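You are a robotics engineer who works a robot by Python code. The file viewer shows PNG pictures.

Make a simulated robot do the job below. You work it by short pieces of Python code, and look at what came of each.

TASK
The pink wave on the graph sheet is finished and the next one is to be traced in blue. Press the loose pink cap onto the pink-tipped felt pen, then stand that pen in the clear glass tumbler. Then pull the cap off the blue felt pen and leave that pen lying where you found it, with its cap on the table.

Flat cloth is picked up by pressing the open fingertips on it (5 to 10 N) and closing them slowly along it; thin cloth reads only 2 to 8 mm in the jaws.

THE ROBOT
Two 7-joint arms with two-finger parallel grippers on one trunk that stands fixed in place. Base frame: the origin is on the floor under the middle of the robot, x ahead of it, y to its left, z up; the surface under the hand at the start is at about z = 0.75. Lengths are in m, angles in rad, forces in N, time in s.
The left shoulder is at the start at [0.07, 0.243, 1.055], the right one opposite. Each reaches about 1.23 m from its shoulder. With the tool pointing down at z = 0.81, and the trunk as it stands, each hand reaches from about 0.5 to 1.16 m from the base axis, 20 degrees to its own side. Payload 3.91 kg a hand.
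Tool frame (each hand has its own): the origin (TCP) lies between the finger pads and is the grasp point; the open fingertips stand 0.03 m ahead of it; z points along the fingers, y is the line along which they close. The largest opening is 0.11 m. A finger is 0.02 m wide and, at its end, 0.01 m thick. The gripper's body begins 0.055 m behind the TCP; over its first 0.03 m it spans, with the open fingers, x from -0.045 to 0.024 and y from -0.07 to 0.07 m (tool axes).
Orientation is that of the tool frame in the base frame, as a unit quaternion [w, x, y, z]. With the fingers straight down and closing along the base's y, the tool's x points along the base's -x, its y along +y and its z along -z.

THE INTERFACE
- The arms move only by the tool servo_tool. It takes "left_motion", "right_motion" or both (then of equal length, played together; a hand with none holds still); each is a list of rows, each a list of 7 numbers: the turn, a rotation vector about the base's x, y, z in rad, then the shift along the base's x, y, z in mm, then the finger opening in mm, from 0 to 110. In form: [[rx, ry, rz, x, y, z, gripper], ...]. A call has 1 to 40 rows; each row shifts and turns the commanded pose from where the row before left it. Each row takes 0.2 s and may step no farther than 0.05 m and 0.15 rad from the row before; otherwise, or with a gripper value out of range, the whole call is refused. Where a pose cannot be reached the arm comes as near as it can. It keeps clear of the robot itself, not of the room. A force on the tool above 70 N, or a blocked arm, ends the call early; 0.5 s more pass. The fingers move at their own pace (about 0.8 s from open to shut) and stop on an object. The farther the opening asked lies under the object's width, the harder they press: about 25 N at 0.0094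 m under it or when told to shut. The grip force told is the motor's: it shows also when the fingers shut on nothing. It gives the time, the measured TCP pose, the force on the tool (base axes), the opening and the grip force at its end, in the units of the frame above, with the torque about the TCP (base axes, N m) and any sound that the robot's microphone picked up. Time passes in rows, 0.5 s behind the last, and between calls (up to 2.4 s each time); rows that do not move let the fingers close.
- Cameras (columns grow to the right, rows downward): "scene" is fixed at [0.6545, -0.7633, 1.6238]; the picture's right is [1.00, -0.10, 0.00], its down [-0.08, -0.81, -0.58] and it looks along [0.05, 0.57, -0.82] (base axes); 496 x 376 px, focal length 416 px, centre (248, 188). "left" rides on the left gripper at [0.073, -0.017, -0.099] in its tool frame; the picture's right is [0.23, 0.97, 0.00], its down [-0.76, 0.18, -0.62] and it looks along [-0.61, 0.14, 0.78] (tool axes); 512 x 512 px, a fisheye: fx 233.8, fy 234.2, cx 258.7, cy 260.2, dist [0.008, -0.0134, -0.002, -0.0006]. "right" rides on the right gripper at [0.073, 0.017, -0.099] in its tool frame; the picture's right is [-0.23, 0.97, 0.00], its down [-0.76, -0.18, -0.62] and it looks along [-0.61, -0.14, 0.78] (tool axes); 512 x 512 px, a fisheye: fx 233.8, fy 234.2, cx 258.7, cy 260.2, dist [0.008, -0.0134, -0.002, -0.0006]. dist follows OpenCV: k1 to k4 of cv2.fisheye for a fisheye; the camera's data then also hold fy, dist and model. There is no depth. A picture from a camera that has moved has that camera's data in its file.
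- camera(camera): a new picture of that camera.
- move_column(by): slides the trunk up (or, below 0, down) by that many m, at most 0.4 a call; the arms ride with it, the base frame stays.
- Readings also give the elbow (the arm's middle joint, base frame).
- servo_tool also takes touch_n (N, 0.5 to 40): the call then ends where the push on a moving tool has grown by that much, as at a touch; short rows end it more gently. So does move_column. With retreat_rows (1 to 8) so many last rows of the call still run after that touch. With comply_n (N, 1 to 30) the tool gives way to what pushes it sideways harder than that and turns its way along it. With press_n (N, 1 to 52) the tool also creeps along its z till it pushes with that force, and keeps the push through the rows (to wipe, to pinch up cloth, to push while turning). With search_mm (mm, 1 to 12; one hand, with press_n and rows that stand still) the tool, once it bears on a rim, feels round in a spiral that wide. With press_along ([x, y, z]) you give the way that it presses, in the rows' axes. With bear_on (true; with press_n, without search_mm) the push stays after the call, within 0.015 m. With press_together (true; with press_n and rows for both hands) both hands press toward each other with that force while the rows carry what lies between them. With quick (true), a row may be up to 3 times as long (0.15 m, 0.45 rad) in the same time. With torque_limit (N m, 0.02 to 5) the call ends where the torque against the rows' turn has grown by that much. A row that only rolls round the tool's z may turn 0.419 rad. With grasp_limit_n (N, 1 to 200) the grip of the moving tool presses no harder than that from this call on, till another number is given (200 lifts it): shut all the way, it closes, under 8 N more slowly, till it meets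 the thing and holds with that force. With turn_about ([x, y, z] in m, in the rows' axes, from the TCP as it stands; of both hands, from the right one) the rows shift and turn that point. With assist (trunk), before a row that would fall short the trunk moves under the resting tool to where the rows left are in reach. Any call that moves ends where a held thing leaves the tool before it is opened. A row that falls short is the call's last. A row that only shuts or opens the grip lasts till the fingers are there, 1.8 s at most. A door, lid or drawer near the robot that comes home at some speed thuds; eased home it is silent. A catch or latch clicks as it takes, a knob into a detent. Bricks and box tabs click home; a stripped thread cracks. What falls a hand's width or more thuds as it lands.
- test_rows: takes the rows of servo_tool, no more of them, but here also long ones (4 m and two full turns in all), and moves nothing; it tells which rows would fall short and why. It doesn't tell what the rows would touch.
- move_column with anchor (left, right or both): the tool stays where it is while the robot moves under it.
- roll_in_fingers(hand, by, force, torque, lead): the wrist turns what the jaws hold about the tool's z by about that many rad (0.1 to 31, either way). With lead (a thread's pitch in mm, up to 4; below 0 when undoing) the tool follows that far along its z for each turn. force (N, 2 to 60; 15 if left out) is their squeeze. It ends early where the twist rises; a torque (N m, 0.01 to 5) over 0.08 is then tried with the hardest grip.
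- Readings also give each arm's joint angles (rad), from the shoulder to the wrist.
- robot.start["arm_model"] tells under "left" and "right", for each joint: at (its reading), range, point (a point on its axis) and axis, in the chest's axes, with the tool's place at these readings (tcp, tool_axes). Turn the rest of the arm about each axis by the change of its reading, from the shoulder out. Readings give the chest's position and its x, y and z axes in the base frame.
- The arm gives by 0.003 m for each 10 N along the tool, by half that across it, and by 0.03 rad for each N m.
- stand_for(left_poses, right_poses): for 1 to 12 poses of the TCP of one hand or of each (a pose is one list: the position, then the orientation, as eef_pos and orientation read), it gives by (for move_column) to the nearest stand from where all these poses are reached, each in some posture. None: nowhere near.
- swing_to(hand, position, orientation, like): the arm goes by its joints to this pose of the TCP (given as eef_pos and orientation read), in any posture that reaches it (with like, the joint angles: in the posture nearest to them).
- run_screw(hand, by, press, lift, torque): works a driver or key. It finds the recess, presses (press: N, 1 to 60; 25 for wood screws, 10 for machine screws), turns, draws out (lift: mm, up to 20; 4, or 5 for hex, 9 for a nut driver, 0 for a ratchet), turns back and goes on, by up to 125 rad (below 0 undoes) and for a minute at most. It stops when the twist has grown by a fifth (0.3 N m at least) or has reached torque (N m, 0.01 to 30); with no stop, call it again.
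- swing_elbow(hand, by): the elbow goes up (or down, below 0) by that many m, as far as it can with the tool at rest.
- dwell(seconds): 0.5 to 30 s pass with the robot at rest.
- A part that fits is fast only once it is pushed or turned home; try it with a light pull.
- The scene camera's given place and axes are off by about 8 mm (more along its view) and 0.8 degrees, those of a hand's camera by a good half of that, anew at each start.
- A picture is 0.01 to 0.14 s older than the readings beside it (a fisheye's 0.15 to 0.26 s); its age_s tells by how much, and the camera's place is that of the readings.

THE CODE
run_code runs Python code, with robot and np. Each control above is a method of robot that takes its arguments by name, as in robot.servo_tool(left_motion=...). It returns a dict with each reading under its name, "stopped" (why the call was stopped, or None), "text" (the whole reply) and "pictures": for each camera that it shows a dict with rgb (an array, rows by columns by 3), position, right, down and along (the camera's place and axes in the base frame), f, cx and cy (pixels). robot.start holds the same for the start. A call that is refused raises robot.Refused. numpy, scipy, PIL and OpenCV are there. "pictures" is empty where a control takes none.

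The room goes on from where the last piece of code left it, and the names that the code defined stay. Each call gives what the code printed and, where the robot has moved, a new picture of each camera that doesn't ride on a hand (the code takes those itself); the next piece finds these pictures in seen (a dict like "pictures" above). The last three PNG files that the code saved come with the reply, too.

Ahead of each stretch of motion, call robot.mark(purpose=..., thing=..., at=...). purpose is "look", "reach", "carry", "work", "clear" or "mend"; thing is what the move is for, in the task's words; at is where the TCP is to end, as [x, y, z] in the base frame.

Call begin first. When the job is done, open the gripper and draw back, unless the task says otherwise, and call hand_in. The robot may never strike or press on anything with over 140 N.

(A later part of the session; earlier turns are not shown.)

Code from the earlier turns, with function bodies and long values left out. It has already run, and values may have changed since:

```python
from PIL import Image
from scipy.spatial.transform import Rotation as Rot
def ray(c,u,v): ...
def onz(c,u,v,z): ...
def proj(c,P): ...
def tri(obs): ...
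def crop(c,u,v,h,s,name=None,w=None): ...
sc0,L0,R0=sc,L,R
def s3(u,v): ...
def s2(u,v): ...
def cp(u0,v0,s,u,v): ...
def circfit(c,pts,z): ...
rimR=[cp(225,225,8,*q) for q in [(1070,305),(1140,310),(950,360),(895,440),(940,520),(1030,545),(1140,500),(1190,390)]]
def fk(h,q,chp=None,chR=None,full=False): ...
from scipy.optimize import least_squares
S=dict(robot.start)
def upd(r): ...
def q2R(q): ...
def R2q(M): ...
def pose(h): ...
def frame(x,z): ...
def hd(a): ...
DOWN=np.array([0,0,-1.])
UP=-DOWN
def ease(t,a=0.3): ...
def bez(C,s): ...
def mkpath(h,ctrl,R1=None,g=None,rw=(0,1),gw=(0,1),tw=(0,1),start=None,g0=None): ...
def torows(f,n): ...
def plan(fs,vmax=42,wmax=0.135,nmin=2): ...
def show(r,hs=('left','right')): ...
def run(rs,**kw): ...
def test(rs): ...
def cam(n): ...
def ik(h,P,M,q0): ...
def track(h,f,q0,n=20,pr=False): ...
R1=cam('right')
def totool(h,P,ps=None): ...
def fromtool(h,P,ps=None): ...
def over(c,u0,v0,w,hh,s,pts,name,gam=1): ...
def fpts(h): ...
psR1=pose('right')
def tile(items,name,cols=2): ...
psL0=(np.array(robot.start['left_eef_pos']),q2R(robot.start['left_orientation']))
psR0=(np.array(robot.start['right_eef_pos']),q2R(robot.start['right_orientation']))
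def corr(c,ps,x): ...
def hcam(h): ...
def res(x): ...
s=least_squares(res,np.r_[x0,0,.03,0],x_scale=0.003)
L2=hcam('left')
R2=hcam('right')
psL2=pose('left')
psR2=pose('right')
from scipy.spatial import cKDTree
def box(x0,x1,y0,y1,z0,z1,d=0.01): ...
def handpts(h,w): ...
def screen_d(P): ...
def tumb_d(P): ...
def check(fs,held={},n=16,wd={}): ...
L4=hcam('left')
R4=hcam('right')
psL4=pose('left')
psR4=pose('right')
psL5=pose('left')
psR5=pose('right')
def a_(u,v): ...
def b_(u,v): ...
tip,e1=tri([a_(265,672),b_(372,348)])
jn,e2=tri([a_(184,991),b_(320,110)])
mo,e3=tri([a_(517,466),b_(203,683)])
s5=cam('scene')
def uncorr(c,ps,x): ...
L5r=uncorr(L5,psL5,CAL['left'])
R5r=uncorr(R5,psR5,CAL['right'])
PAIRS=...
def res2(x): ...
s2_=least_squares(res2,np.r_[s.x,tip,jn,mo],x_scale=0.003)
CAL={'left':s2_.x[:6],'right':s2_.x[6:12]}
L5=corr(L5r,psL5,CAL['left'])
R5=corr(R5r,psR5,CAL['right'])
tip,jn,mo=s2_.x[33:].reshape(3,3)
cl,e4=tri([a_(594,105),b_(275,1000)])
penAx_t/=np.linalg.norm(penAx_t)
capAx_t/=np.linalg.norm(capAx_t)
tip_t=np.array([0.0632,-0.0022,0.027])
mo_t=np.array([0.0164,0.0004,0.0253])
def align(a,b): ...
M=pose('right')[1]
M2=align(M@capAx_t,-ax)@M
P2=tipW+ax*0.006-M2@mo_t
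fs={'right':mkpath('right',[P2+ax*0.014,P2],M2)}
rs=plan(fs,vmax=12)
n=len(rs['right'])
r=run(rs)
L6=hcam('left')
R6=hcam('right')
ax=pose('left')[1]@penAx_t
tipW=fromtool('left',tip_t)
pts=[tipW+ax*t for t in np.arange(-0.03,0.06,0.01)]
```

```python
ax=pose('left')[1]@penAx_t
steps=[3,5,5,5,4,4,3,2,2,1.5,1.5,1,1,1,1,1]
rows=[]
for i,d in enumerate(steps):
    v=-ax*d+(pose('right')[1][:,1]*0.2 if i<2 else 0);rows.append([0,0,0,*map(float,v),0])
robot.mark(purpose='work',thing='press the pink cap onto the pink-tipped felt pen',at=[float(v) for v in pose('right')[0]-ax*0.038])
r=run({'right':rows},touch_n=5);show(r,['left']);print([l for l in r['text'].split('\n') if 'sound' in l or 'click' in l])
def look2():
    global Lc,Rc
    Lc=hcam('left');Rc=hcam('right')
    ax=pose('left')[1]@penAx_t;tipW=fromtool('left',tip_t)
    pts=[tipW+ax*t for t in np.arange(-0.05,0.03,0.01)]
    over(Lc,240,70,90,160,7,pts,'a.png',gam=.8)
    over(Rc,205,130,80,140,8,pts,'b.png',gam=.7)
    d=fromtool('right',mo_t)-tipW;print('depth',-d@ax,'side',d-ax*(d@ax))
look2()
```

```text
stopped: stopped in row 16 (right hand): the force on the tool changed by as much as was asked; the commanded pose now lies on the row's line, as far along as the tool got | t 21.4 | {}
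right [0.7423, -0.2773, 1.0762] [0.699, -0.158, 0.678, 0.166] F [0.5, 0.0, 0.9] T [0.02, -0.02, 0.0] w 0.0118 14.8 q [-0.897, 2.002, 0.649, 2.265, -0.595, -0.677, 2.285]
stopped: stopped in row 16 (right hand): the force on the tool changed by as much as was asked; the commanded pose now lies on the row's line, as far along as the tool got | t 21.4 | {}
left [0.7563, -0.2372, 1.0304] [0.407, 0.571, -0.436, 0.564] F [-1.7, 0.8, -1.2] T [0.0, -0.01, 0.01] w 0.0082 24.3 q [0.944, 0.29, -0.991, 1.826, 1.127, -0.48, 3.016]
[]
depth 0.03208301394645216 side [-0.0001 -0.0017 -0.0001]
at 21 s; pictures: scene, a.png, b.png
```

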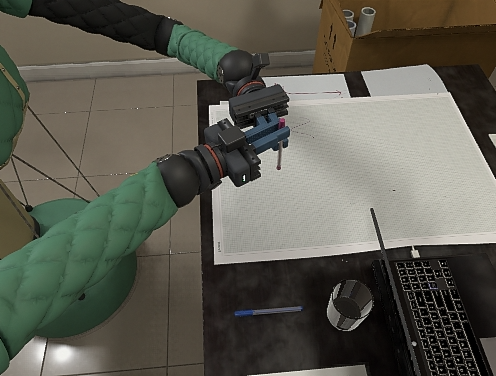

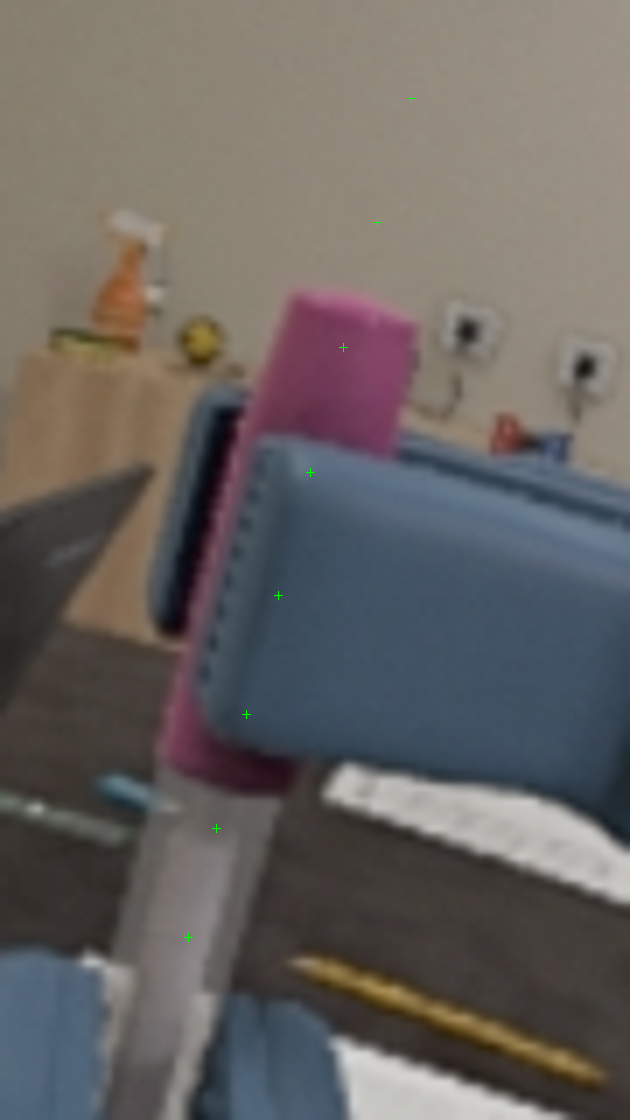

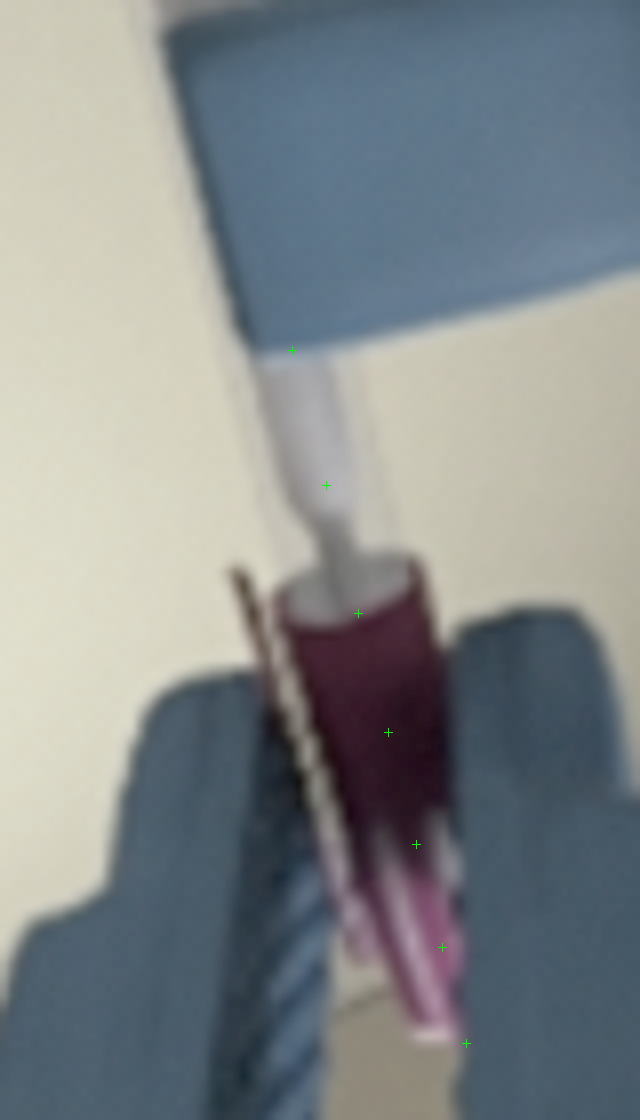

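```python
ax=pose('left')[1]@penAx_t
rows=[[0,0,0,*map(float,-ax*1.0),0] for _ in range(13)]
r=run({'right':rows},touch_n=16);show(r,['left']);print(r['text'])
look2()
```

```text
stopped: stopped in row 11 (right hand): the force on the tool changed by as much as was asked; the commanded pose now lies on the row's line, as far along as the tool got | t 24.2 | {}
right [0.7431, -0.276, 1.0727] [0.703, -0.154, 0.674, 0.167] F [2.9, 0.4, 1.9] T [0.12, -0.18, 0.05] w 0.0118 15.2 q [-0.918, 2.0, 0.66, 2.264, -0.614, -0.689, 2.295]
stopped: stopped in row 11 (right hand): the force on the tool changed by as much as was asked; the commanded pose now lies on the row's line, as far along as the tool got | t 24.2 | {}
left [0.7569, -0.2373, 1.0284] [0.405, 0.574, -0.439, 0.561] F [-1.8, -0.1, -2.9] T [-0.02, 0.01, -0.08] w 0.0082 25.6 q [0.948, 0.293, -0.995, 1.826, 1.133, -0.487, 3.012]
clock: 24.2
left_eef_pos: [0.7569, -0.2373, 1.0284]
left_orientation: [0.405, 0.574, -0.439, 0.561]
left_contact_force: [-1.8, -0.1, -2.9]
left_torque: [-0.02, 0.01, -0.08]
left_gripper_width: 0.0082
left_grip_force: 25.6
left_joint angles: [0.948, 0.293, -0.995, 1.826, 1.133, -0.487, 3.012]
left_elbow: [0.5077, 0.3695, 0.8478]
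right_eef_pos: [0.7431, -0.276, 1.0727]
right_orientation: [0.703, -0.154, 0.674, 0.167]
right_contact_force: [2.9, 0.4, 1.9]
right_torque: [0.12, -0.18, 0.05]
right_gripper_width: 0.0118
right_grip_force: 15.2
right_joint angles: [-0.918, 2.0, 0.66, 2.264, -0.614, -0.689, 2.295]
right_elbow: [0.2818, -0.7251, 1.2616]
right joints allow a turn about the tool's z of: [0.873, -5.934]
trunk travel left (down, up): [-0.581, 0.359]
chest position: [0.01, -0.0037, 1.1347]
chest axes: [[1.0, 0.0001, -0.0087], [0.0, 1.0, 0.0032], [0.0087, -0.0032, 1.0]]
heard: snap
stops so far: 1
stopped in row 11 (right hand): the force on the tool changed by as much as was asked; the commanded pose now lies on the row's line, as far along as the tool got
depth 0.0330086078876635 side [0.0002 0.0001 0.    ]
at 24 s; pictures: scene, a.png, b.png
```

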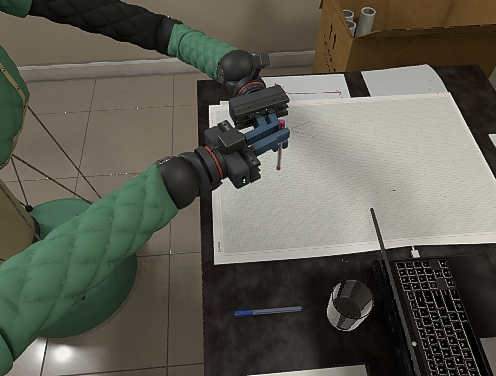

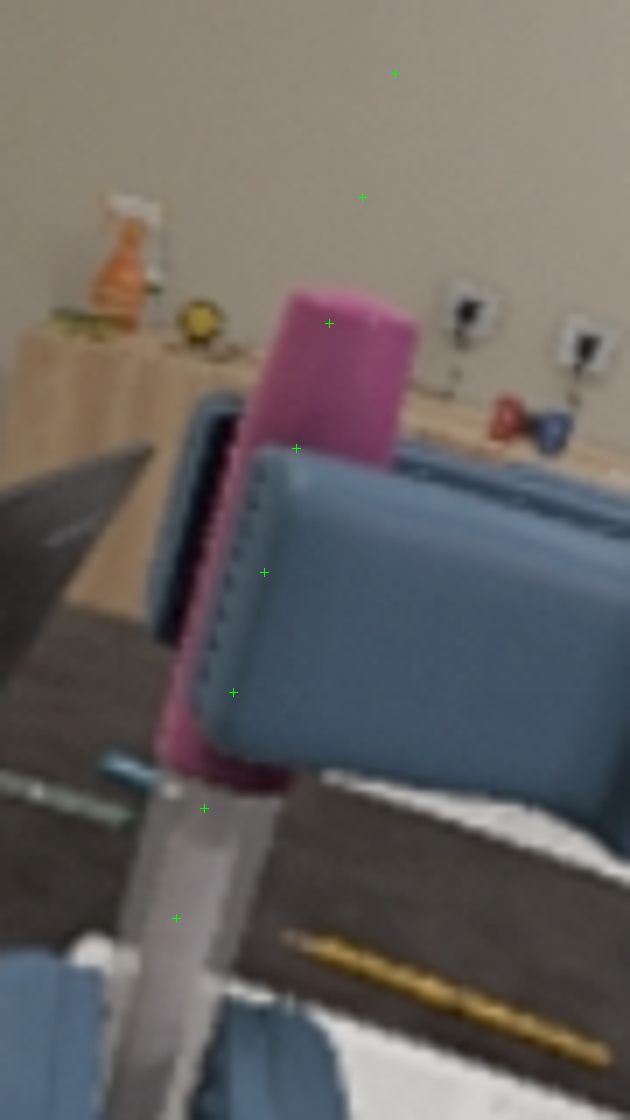

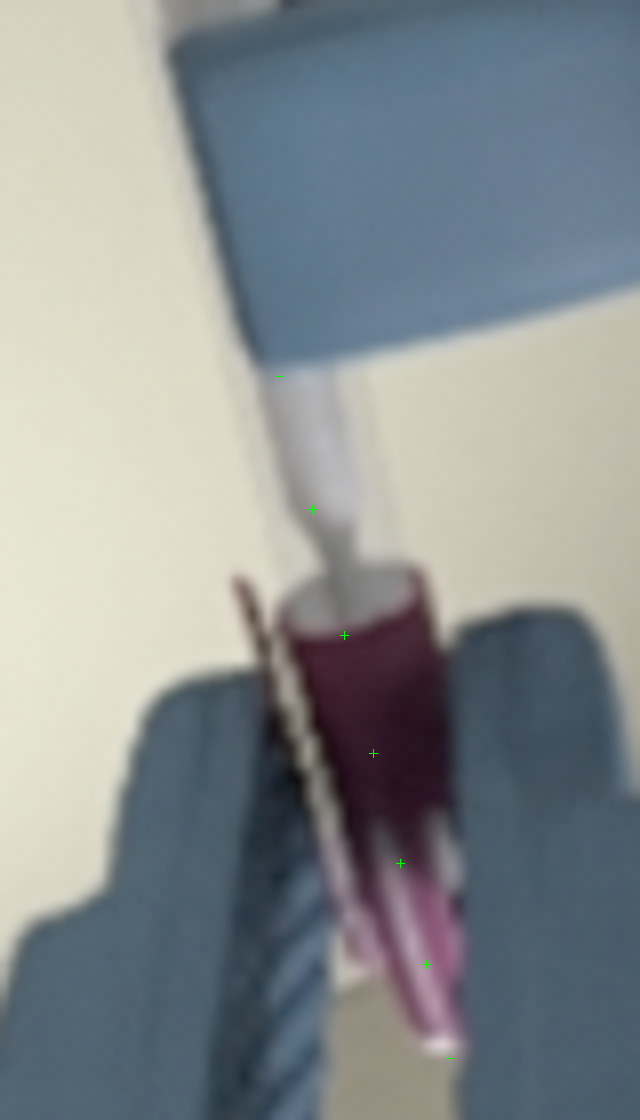

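```python
CALold={'left':s.x[:6],'right':s.x[6:12]}
L4c=corr(uncorr(L4,psL4,CALold['left']),psL4,CAL['left']);R4c=corr(uncorr(R4,psR4,CALold['right']),psR4,CAL['right'])
R1c=corr(R1,psR1,CAL['right']);R0c=corr(R0,psR0,CAL['right']);L0c=corr(L0,psL0,CAL['left'])
print('screen corner',tri([(L4c,*s2(361,219)),(R4c,*s2(206,345)),(sc0,*cp(310,200,6,370,50))]),tri([(L4c,*s2(361,219)),(R4c,*s2(206,345))]))
def ring(c,z,r): return [np.array([c[0]+r*np.cos(a),c[1]+r*np.sin(a),z]) for a in np.linspace(0,2*np.pi,24,endpoint=False)]
pts=ring([0.882,-0.501],0.848,0.04)+ring([0.882,-0.501],0.75,0.035)
over(L4c,180,170,80,90,10,pts,'a.png',gam=.6)
over(R1c,410,190,102,140,8,pts,'b.png',gam=.6)
over(R0c,315,225,80,80,10,pts,'c.png',gam=.6)
```

```text
screen corner (array([ 0.9132, -0.3895,  0.9921]), [array([1.8923, 0.3512]), array([ 5.3614, -0.4433]), array([0.7327, 2.6668])]) (array([ 0.9217, -0.3974,  0.9905]), [array([-0.1736,  0.6808]), array([0.216 , 0.7505])])
at 24 s; pictures: a.png, b.png, c.png
```

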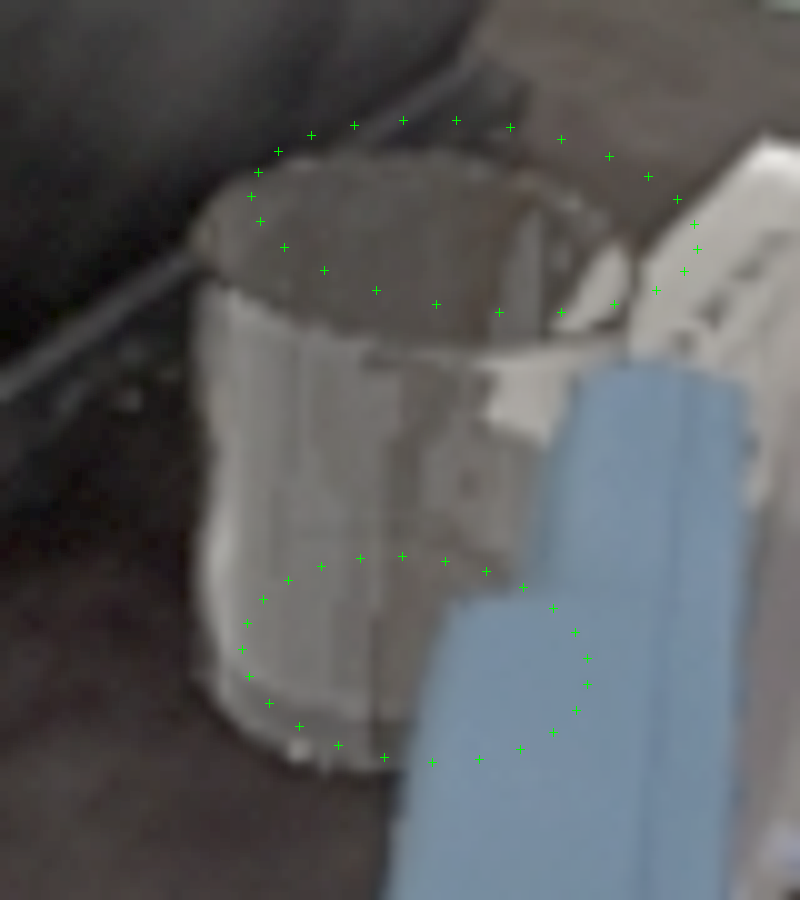

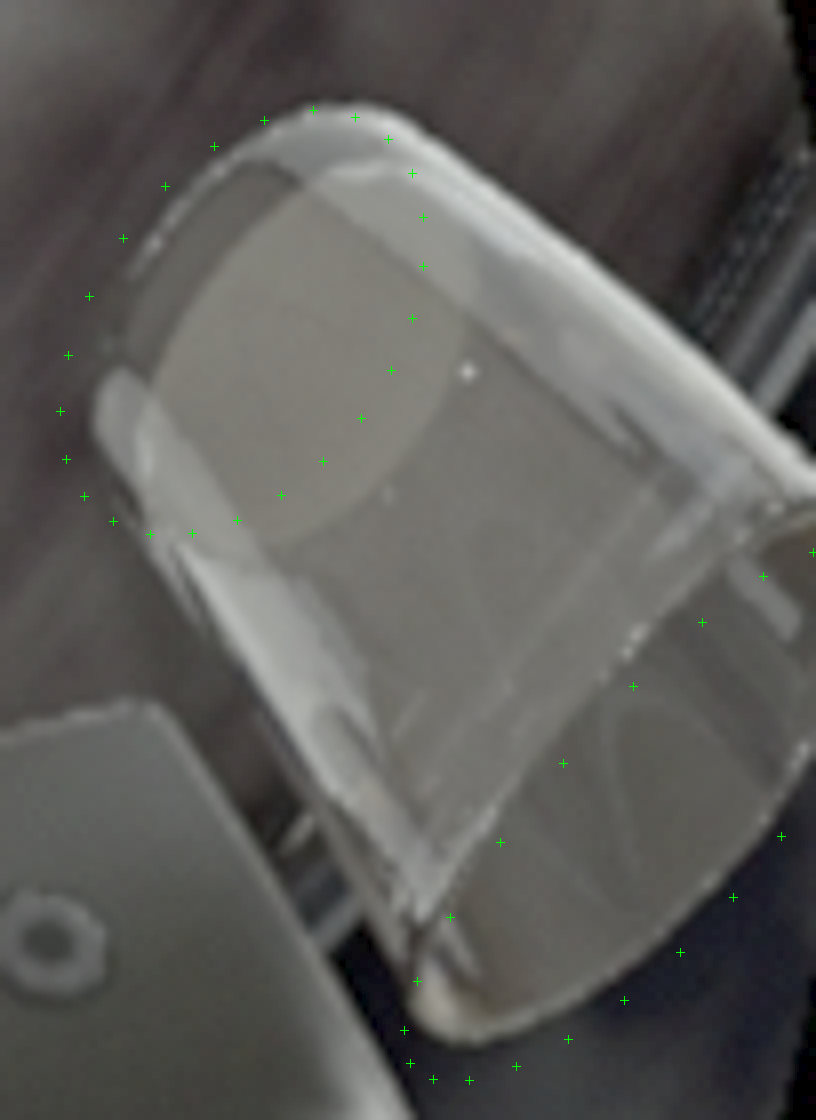

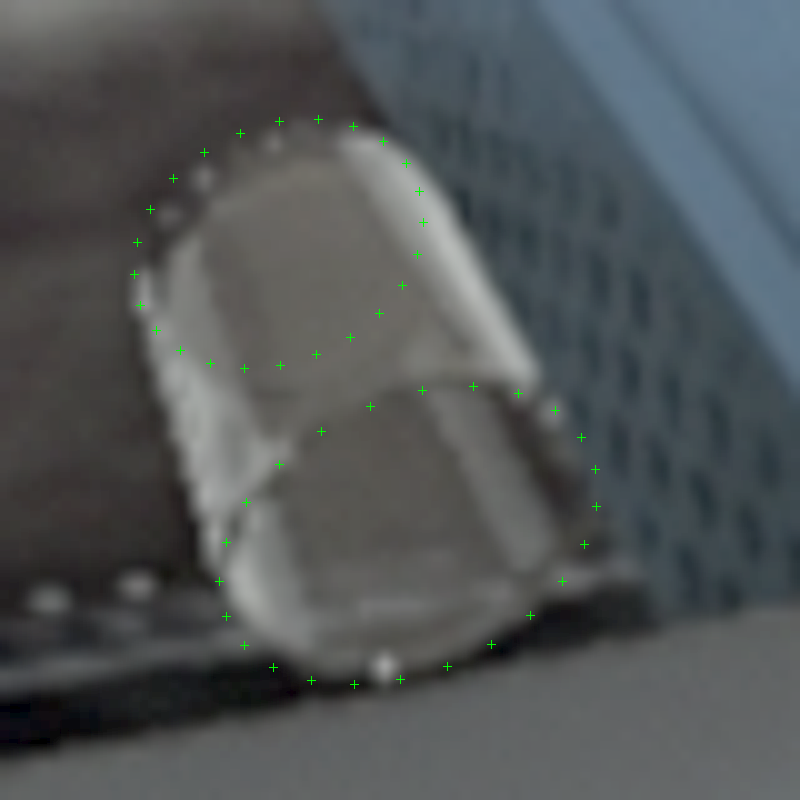

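```python
rimL=[cp(180,170,10,*q) for q in [(187,240),(260,175),(400,150),(540,180),(625,245),(600,335),(460,355),(300,325)]]
rimR1=[cp(410,190,8,*q) for q in [(412,1000),(425,900),(520,780),(630,645),(760,515),(800,760),(700,895),(570,1005),(480,1042)]]
def rres(x):
    e=[]
    for c,pts in((L4c,rimL),(R1c,rimR1),(R0c,rimR)):
        Q=np.array([proj(c,np.array([x[0]+x[3]*np.cos(a),x[1]+x[3]*np.sin(a),x[2]])) for a in np.linspace(0,2*np.pi,1500)])
        e+=list(cKDTree(Q).query(np.array(pts))[0])
    return e
ft=least_squares(rres,[0.89,-0.499,0.841,0.04],diff_step=1e-3,x_scale=0.01);print(ft.x,np.round(ft.fun,1))
TC=ft.x[:2]
ax=pose('left')[1]@penAx_t
robot.mark(purpose='work',thing='try the pink cap with a light pull',at=[float(v) for v in pose('right')[0]+ax*0.003])
r=run({'right':[[0,0,0,*map(float,ax*1.6),0]]*2+[[0,0,0,0,0,0,0]]*2});show(r,['left']);print([l for l in r['text'].split('\n') if 'heard' in l])
look2()
```

```text
[ 0.8904 -0.4979  0.8405  0.0414] [0.5 1.3 0.4 0.6 1.5 0.8 0.6 0.3 0.1 1.  1.5 1.3 0.4 0.1 0.4 1.1 1.3 0.6
 0.6 0.5 0.4 1.8 0.3 0.2 1.2]
stopped: None | t 25.1 | {}
right [0.7433, -0.2766, 1.0741] [0.699, -0.154, 0.678, 0.165] F [3.0, -0.1, -3.0] T [0.05, -0.08, -0.04] w 0.0118 15.3 q [-0.908, 2.002, 0.654, 2.265, -0.597, -0.682, 2.286]
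stopped: None | t 25.1 | {}
left [0.7568, -0.2371, 1.0287] [0.407, 0.573, -0.438, 0.561] F [-1.7, 0.3, 2.6] T [-0.17, 0.01, -0.06] w 0.0082 24.6 q [0.946, 0.293, -0.993, 1.826, 1.133, -0.485, 3.012]
[]
depth 0.032267018102533775 side [ 0.0004 -0.0009 -0.    ]
at 25 s; pictures: scene, a.png, b.png
```

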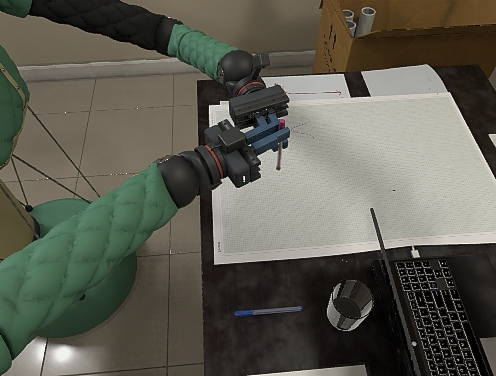

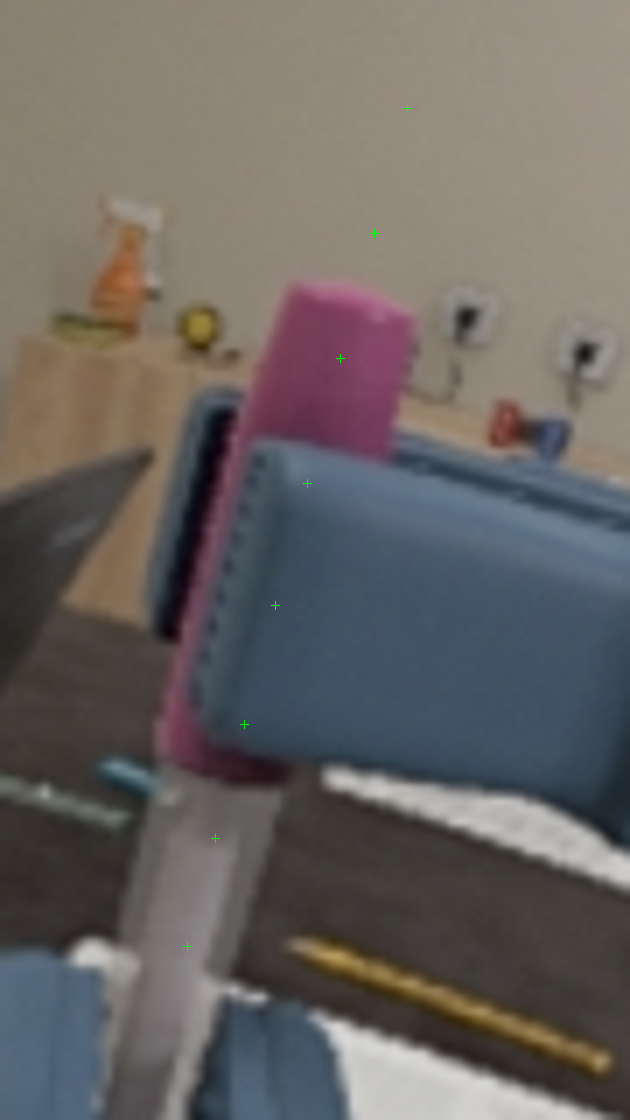

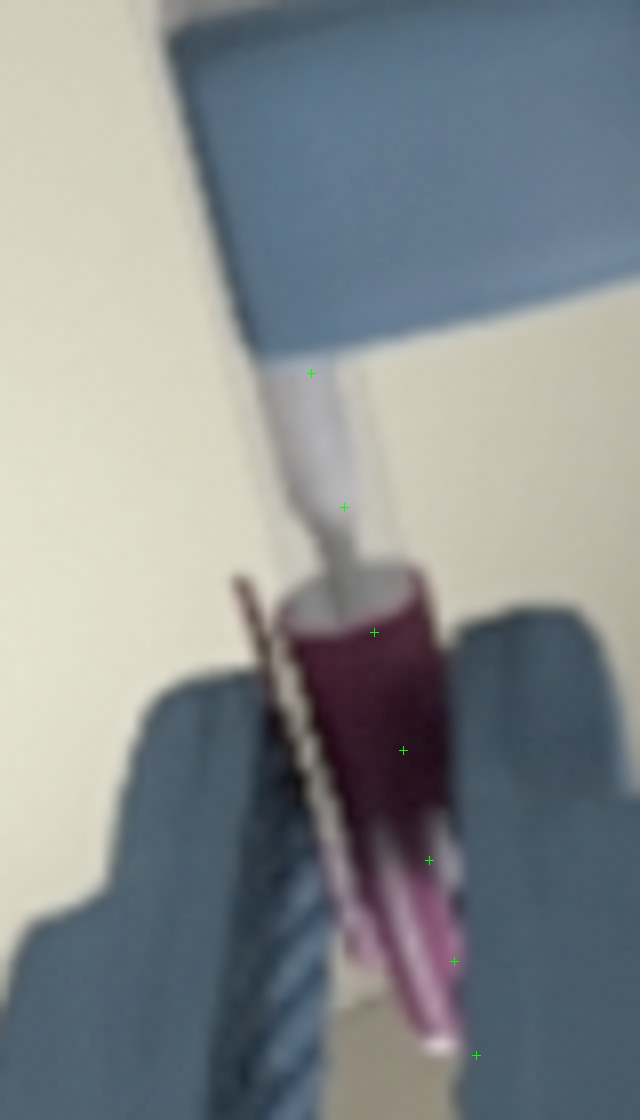

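```python
def screen_d(P):
    a=np.array([0.995,0.775]);b=np.array([0.912,0.995]);q=P[:,[0,2]];t=np.clip((q-a)@(b-a)/((b-a)@(b-a)),0,1)
    d=np.linalg.norm(q-a-t[:,None]*(b-a),axis=1);dy=np.maximum(0,np.maximum(P[:,1]+0.385,-0.8-P[:,1]));return np.hypot(d,dy).min()-0.005
def tumb_d(P):
    r=np.maximum(0,np.linalg.norm(P[:,:2]-TC,axis=1)-0.042);return np.hypot(r,np.maximum(0,P[:,2]-0.842)).min()
def table_d(P): return np.sqrt(np.maximum(0,0.588-P[:,0])**2+np.maximum(0,P[:,1]-0.26)**2+np.maximum(0,P[:,2]-0.75)**2).min()
def fore(h,P,M):
    sh=np.array([0.07,0.243 if h=='left' else -0.243,S['chest position'][2]]);W=P-0.19*M[:,2];d=np.linalg.norm(W-sh);u=(W-sh)/d
    a=(0.54**2-0.505**2+d*d)/(2*d);rr=np.sqrt(max(0.54**2-a*a,0));e1=np.cross(u,UP);e1/=np.linalg.norm(e1);e2=np.cross(u,e1)
    return min(table_d(np.linspace(sh+a*u+rr*(np.cos(t)*e1+np.sin(t)*e2),W,25)) for t in np.linspace(0,2*np.pi,37))
print('at the bump',table_d(np.linspace([0.5074,0.3655,0.7627],psL4[0]-0.19*psL4[1][:,2],40)))
end_t=np.array([0.0154,0.0004,0.0253])+capAx_t*0.109
def Rx(a): return Rot.from_rotvec([np.radians(a),0,0]).as_matrix()
def Ry(a): return Rot.from_rotvec([0,np.radians(a),0]).as_matrix()
def Rz(a): return Rot.from_rotvec([0,0,np.radians(a)]).as_matrix()
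Mt1=Rx(6)@frame(DOWN,hd(12));Pt1=np.array([0.879,-0.497,0.868])-Mt1@end_t
Mt2=Rx(22)@Ry(4)@frame(DOWN,hd(12));Pt2=np.array([0.885,-0.497,0.760])-Mt2@end_t
print(Pt1,Pt2,'pen at rim height',Pt2+Mt2@(end_t-capAx_t*0.087)-np.r_[TC,0])
tl=72
MLb=frame([-1,0,0],[0,-np.sin(np.radians(tl)),-np.cos(np.radians(tl))]);capB=np.array([0.676,-0.48,0.93]);PLb=capB-MLb@[0,0,0.025];PLw=PLb-MLb[:,2]*0.16
print(PLb,PLw,fore('left',PLb,MLb),fore('left',PLw,MLb))
pr=pose('right')[0]
fR=mkpath('right',[pr+[0.035,-0.09,0.0],Pt1+[-0.01,0.01,0.075],Pt1],Mt1,rw=(.1,.9))
fL=mkpath('left',[PLw+[0.02,0.03,0.02],PLw],MLb,tw=(.38,1),g0=36.)
fs={'left':fL,'right':fR};check(fs,{'right':[end_t,[-.023,0,.025]]})
print([round(fore('left',*fL(t)[:2]),3) for t in np.linspace(0,1,9)],[round(fore('right',*fR(t)[:2]),3) for t in np.linspace(0,1,9)])
rs=plan(fs);print(len(rs['left']));test(rs)
f2=mkpath('right',[Pt2],Mt2,start=(Pt1,Mt1));check({'right':f2},{'right':[end_t,[-.023,0,.025]]},n=5)
print(fore('right',Pt2,Mt2))
q=track('right',fR,S['right_joint angles']);track('right',f2,q);track('left',fL,S['left_joint angles'])
```

```text
at the bump 0.06822375526107048
[ 0.8558 -0.5181  0.9908] [ 0.8705 -0.5516  0.8735] pen at rim height [ 0.0018 -0.0334  0.8396]
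[ 0.676  -0.4562  0.9377] [ 0.676  -0.3041  0.9872] 0.11010221155662356 0.10664829423583219
 0 | l [ 0.757 -0.237  1.029] zmin 0.980 scr 0.170 tum 0.279 | r [ 0.743 -0.277  1.074] zmin 0.970 scr 0.180 tum 0.264 held z 0.951 scr 0.191 | hands 0.024
 1 | l [ 0.757 -0.237  1.029] zmin 0.980 scr 0.170 tum 0.279 | r [ 0.744 -0.279  1.074] zmin 0.970 scr 0.177 tum 0.263 held z 0.951 scr 0.189 | hands 0.025
 2 | l [ 0.757 -0.237  1.029] zmin 0.980 scr 0.170 tum 0.279 | r [ 0.747 -0.287  1.074] zmin 0.970 scr 0.171 tum 0.258 held z 0.951 scr 0.182 | hands 0.025
 3 | l [ 0.757 -0.237  1.029] zmin 0.980 scr 0.170 tum 0.279 | r [ 0.752 -0.3    1.074] zmin 0.969 scr 0.160 tum 0.250 held z 0.950 scr 0.170 | hands 0.025
 4 | l [ 0.757 -0.237  1.029] zmin 0.980 scr 0.170 tum 0.279 | r [ 0.76  -0.317  1.073] zmin 0.969 scr 0.146 tum 0.237 held z 0.950 scr 0.155 | hands 0.033
 5 | l [ 0.757 -0.237  1.029] zmin 0.980 scr 0.170 tum 0.279 | r [ 0.77  -0.34   1.072] zmin 0.968 scr 0.129 tum 0.221 held z 0.949 scr 0.137 | hands 0.051
 6 | l [ 0.757 -0.237  1.029] zmin 0.980 scr 0.170 tum 0.279 | r [ 0.78  -0.364  1.071] zmin 0.966 scr 0.113 tum 0.205 held z 0.947 scr 0.119 | hands 0.056
 7 | l [ 0.755 -0.238  1.028] zmin 0.978 scr 0.170 tum 0.279 | r [ 0.791 -0.388  1.068] zmin 0.963 scr 0.102 tum 0.189 held z 0.944 scr 0.105 | hands 0.068
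 8 | l [ 0.749 -0.242  1.026] zmin 0.969 scr 0.171 tum 0.278 | r [ 0.802 -0.412  1.064] zmin 0.959 scr 0.091 tum 0.174 held z 0.941 scr 0.095 | hands 0.083
 9 | l [ 0.738 -0.249  1.022] zmin 0.955 scr 0.174 tum 0.276 | r [ 0.813 -0.436  1.059] zmin 0.954 scr 0.079 tum 0.160 held z 0.935 scr 0.087 | hands 0.102
10 | l [ 0.725 -0.258  1.016] zmin 0.944 scr 0.179 tum 0.274 | r [ 0.824 -0.458  1.051] zmin 0.947 scr 0.066 tum 0.145 held z 0.928 scr 0.079 | hands 0.117
11 | l [ 0.713 -0.267  1.011] zmin 0.936 scr 0.187 tum 0.271 | r [ 0.835 -0.48   1.041] zmin 0.937 scr 0.051 tum 0.131 held z 0.918 scr 0.073 | hands 0.129
12 | l [ 0.701 -0.277  1.005] zmin 0.932 scr 0.196 tum 0.267 | r [ 0.844 -0.499  1.028] zmin 0.924 scr 0.035 tum 0.116 held z 0.905 scr 0.066 | hands 0.139
13 | l [ 0.69  -0.287  0.998] zmin 0.931 scr 0.207 tum 0.261 | r [ 0.85  -0.51   1.013] zmin 0.910 scr 0.024 tum 0.104 held z 0.891 scr 0.051 | hands 0.143
14 | l [ 0.682 -0.296  0.992] zmin 0.934 scr 0.217 tum 0.255 | r [ 0.854 -0.516  1.001] zmin 0.898 scr 0.019 tum 0.095 held z 0.879 scr 0.040 | hands 0.141
15 | l [ 0.677 -0.302  0.988] zmin 0.937 scr 0.223 tum 0.252 | r [ 0.855 -0.518  0.994] zmin 0.890 scr 0.018 tum 0.090 held z 0.871 scr 0.034 | hands 0.139
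16 | l [ 0.676 -0.304  0.987] zmin 0.938 scr 0.225 tum 0.250 | r [ 0.856 -0.518  0.991] zmin 0.887 scr 0.017 tum 0.088 held z 0.868 scr 0.032 | hands 0.137
[np.float64(0.105), np.float64(0.105), np.float64(0.105), np.float64(0.105), np.float64(0.105), np.float64(0.105), np.float64(0.106), np.float64(0.107), np.float64(0.107)] [np.float64(0.176), np.float64(0.172), np.float64(0.162), np.float64(0.148), np.float64(0.135), np.float64(0.123), np.float64(0.114), np.float64(0.107), np.float64(0.104)]
28
every row is in reach
 0 | r [ 0.856 -0.518  0.991] zmin 0.887 scr 0.017 tum 0.088 held z 0.868 scr 0.032 | hands 0.195
 1 | r [ 0.857 -0.521  0.98 ] zmin 0.876 scr 0.017 tum 0.082 held z 0.857 scr 0.026 | hands 0.200
 2 | r [ 0.861 -0.53   0.949] zmin 0.846 scr 0.025 tum 0.072 held z 0.828 scr 0.027 | hands 0.215
 3 | r [ 0.865 -0.54   0.915] zmin 0.814 scr 0.033 tum 0.059 held z 0.797 scr 0.035 | hands 0.234
 4 | r [ 0.869 -0.548  0.885] zmin 0.785 scr 0.041 tum 0.031 held z 0.770 scr 0.042 | hands 0.255
 5 | r [ 0.87  -0.552  0.873] zmin 0.775 scr 0.043 tum 0.022 held z 0.760 scr 0.045 | hands 0.262
0.05482022979706011
right [-0.98  1.86  0.73  1.86 -0.73 -0.43  2.53] err 0.0 elbow [ 0.23 -0.75  1.13] wrist [ 0.67 -0.56  0.99]
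right [-1.15  1.91  0.7   1.76 -0.94 -0.55  3.  ] err 0.135 elbow [ 0.27 -0.74  1.11] wrist [ 0.68 -0.58  0.88]
left [ 1.16  0.22 -1.12  1.79  1.46 -0.74  1.35] err 0.0 elbow [0.57 0.33 0.86] wrist [ 0.68 -0.12  1.05]
at 25 s; pictures: scene
```

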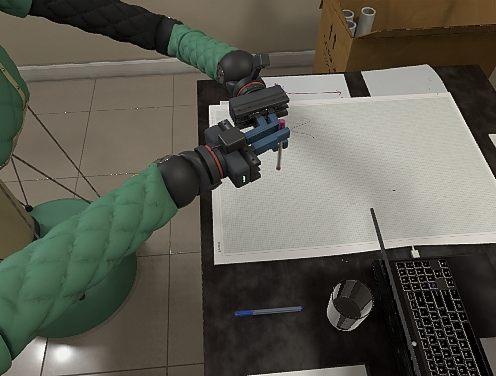

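```python
CH_p=np.array(S['chest position'])
Mt1=Rx(-5)@frame(DOWN,hd(12));Pt1=np.array([0.875,-0.499,0.868])-Mt1@end_t
Mt2=Rx(-20)@Ry(7)@frame(DOWN,hd(12));Pt2=np.array([0.881,-0.501,0.760])-Mt2@end_t
print(Pt1,Pt2,'pen at rim height',Pt2+Mt2@(end_t-capAx_t*0.087)-np.r_[TC,0])
fR=mkpath('right',[pr+[0.035,-0.09,0.0],Pt1+[-0.02,0.0,0.075],Pt1],Mt1,rw=(.1,.9))
fL=mkpath('left',[PLw+[0.02,0.03,0.02],PLw],MLb,tw=(.3,1),g0=36.)
fs={'left':fL,'right':fR};check(fs,{'right':[end_t,[-.023,0,.025]]},n=12)
rs=plan(fs,wmax=0.145);print(len(rs['left']))
f2=mkpath('right',[Pt2],Mt2,start=(Pt1,Mt1));check({'right':f2},{'right':[end_t,[-.023,0,.025]]},n=5)
q=track('right',fR,S['right_joint angles']);track('right',f2,q);track('left',fL,S['left_joint angles'])
r2=plan({'right':f2})['right']
test({'left':rs['left']+[[0,0,0,0,0,0,36]]*len(r2),'right':rs['right']+r2});
```

```text
[ 0.8518 -0.4963  0.9926] [ 0.8731 -0.4655  0.8814] pen at rim height [0.0023 0.0246 0.8417]
 0 | l [ 0.757 -0.237  1.029] zmin 0.980 scr 0.170 tum 0.279 | r [ 0.743 -0.277  1.074] zmin 0.970 scr 0.180 tum 0.264 held z 0.951 scr 0.191 | hands 0.024
 1 | l [ 0.757 -0.237  1.029] zmin 0.980 scr 0.170 tum 0.279 | r [ 0.745 -0.281  1.074] zmin 0.970 scr 0.176 tum 0.262 held z 0.951 scr 0.187 | hands 0.025
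 2 | l [ 0.757 -0.237  1.029] zmin 0.980 scr 0.170 tum 0.279 | r [ 0.75  -0.294  1.074] zmin 0.970 scr 0.165 tum 0.254 held z 0.951 scr 0.176 | hands 0.025
 3 | l [ 0.757 -0.237  1.029] zmin 0.980 scr 0.170 tum 0.279 | r [ 0.758 -0.315  1.074] zmin 0.970 scr 0.148 tum 0.238 held z 0.950 scr 0.156 | hands 0.031
 4 | l [ 0.756 -0.237  1.029] zmin 0.980 scr 0.170 tum 0.279 | r [ 0.77  -0.344  1.072] zmin 0.969 scr 0.127 tum 0.218 held z 0.948 scr 0.132 | hands 0.051
 5 | l [ 0.751 -0.241  1.026] zmin 0.971 scr 0.171 tum 0.278 | r [ 0.783 -0.375  1.07 ] zmin 0.967 scr 0.109 tum 0.198 held z 0.945 scr 0.112 | hands 0.056
 6 | l [ 0.739 -0.248  1.022] zmin 0.957 scr 0.173 tum 0.276 | r [ 0.796 -0.405  1.065] zmin 0.963 scr 0.096 tum 0.180 held z 0.941 scr 0.100 | hands 0.075
 7 | l [ 0.724 -0.259  1.016] zmin 0.943 scr 0.180 tum 0.274 | r [ 0.81  -0.434  1.058] zmin 0.956 scr 0.081 tum 0.162 held z 0.933 scr 0.090 | hands 0.095
 8 | l [ 0.709 -0.27   1.009] zmin 0.935 scr 0.189 tum 0.270 | r [ 0.824 -0.461  1.046] zmin 0.944 scr 0.063 tum 0.144 held z 0.921 scr 0.081 | hands 0.109
 9 | l [ 0.696 -0.281  1.002] zmin 0.931 scr 0.201 tum 0.264 | r [ 0.837 -0.483  1.028] zmin 0.926 scr 0.042 tum 0.125 held z 0.904 scr 0.070 | hands 0.121
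10 | l [ 0.684 -0.293  0.994] zmin 0.933 scr 0.214 tum 0.257 | r [ 0.846 -0.494  1.01 ] zmin 0.908 scr 0.027 tum 0.108 held z 0.885 scr 0.051 | hands 0.120
11 | l [ 0.678 -0.301  0.989] zmin 0.936 scr 0.222 tum 0.252 | r [ 0.851 -0.496  0.997] zmin 0.895 scr 0.023 tum 0.097 held z 0.872 scr 0.039 | hands 0.115
12 | l [ 0.676 -0.304  0.987] zmin 0.938 scr 0.225 tum 0.250 | r [ 0.852 -0.496  0.993] zmin 0.891 scr 0.021 tum 0.093 held z 0.868 scr 0.036 | hands 0.113
24
 0 | r [ 0.852 -0.496  0.993] zmin 0.891 scr 0.021 tum 0.093 held z 0.868 scr 0.036 | hands 0.167
 1 | r [ 0.854 -0.493  0.982] zmin 0.881 scr 0.019 tum 0.088 held z 0.857 scr 0.030 | hands 0.164
 2 | r [ 0.859 -0.485  0.953] zmin 0.853 scr 0.023 tum 0.076 held z 0.828 scr 0.028 | hands 0.156
 3 | r [ 0.865 -0.476  0.921] zmin 0.824 scr 0.029 tum 0.062 held z 0.797 scr 0.033 | hands 0.153
 4 | r [ 0.871 -0.468  0.892] zmin 0.798 scr 0.034 tum 0.031 held z 0.770 scr 0.038 | hands 0.156
 5 | r [ 0.873 -0.465  0.881] zmin 0.789 scr 0.036 tum 0.021 held z 0.760 scr 0.040 | hands 0.158
right [-1.04  1.92  0.65  1.87 -0.81 -0.55  2.43] err 0.0 elbow [ 0.27 -0.74  1.21] wrist [ 0.67 -0.54  1.  ]
right [-1.14  2.12  0.53  1.81 -0.65 -0.66  2.21] err 0.0 elbow [ 0.36 -0.69  1.23] wrist [ 0.69 -0.49  0.92]
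left [ 1.16  0.27 -1.27  1.78  1.5  -0.59  1.28] err 0.0 elbow [0.56 0.35 0.94] wrist [ 0.68 -0.12  1.05]
every row is in reach
at 25 s; pictures: scene
```

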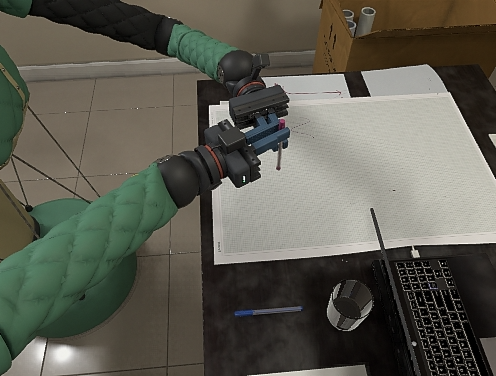

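```python
robot.mark(purpose='clear',thing='pink-tipped felt pen (left hand lets go)',at=[float(v) for v in pose('left')[0]])
r=run({'left':[[0,0,0,0,0,0,36]]})
assert S['left_gripper_width']>0.025
pr=pose('right')[0]
fR=mkpath('right',[pr+[0.035,-0.09,0.0],Pt1+[-0.02,0.0,0.075],Pt1],Mt1,rw=(.1,.9))
fL=mkpath('left',[PLw+[0.02,0.03,0.02],PLw],MLb,tw=(.3,1))
rs=plan({'left':fL,'right':fR},wmax=0.145)
robot.mark(purpose='carry',thing='capped pink felt pen to the clear glass tumbler',at=[float(v) for v in Pt2])
r=run(rs);print(r['left_elbow'],r['right_elbow'],r['chest position'])
L7=hcam('left');R7=hcam('right');s7=cam('scene');psL7=pose('left');psR7=pose('right')
pts=ring(TC,0.8405,0.041)+[fromtool('right',end_t)]
over(L7,0,0,512,512,2,pts,'L.png');over(R7,0,0,512,512,2,pts,'R.png');over(s7,280,190,140,160,6,pts,'a.png',gam=.7)
```

```text
stopped: None | t 25.9 | {}
left [0.7575, -0.2365, 1.0278] [0.405, 0.574, -0.437, 0.561] F [-0.1, -0.1, 0.7] T [-0.01, -0.03, -0.03] w 0.0365 0.1 q [0.946, 0.293, -0.995, 1.824, 1.136, -0.483, 3.011]
stopped: None | t 31.2 | {}
left [0.676, -0.3045, 0.9854] [0.0, 0.001, 0.809, -0.587] F [-0.3, -0.3, 0.6] T [0.01, -0.01, -0.03] w 0.0365 0.1 q [1.117, 0.26, -1.213, 1.806, 1.445, -0.637, 1.295]
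right [0.8513, -0.4958, 0.9922] [0.7, -0.107, 0.705, 0.044] F [-0.2, -0.4, 0.4] T [0.0, -0.02, 0.0] w 0.0118 15.5 q [-0.925, 1.958, 0.501, 1.899, -0.827, -0.599, 2.485]
[0.5537, 0.3491, 0.9163] [0.2643, -0.7376, 1.2445] [0.0107, -0.005, 1.1355]
at 31 s; pictures: scene, L.png, R.png, a.png
```

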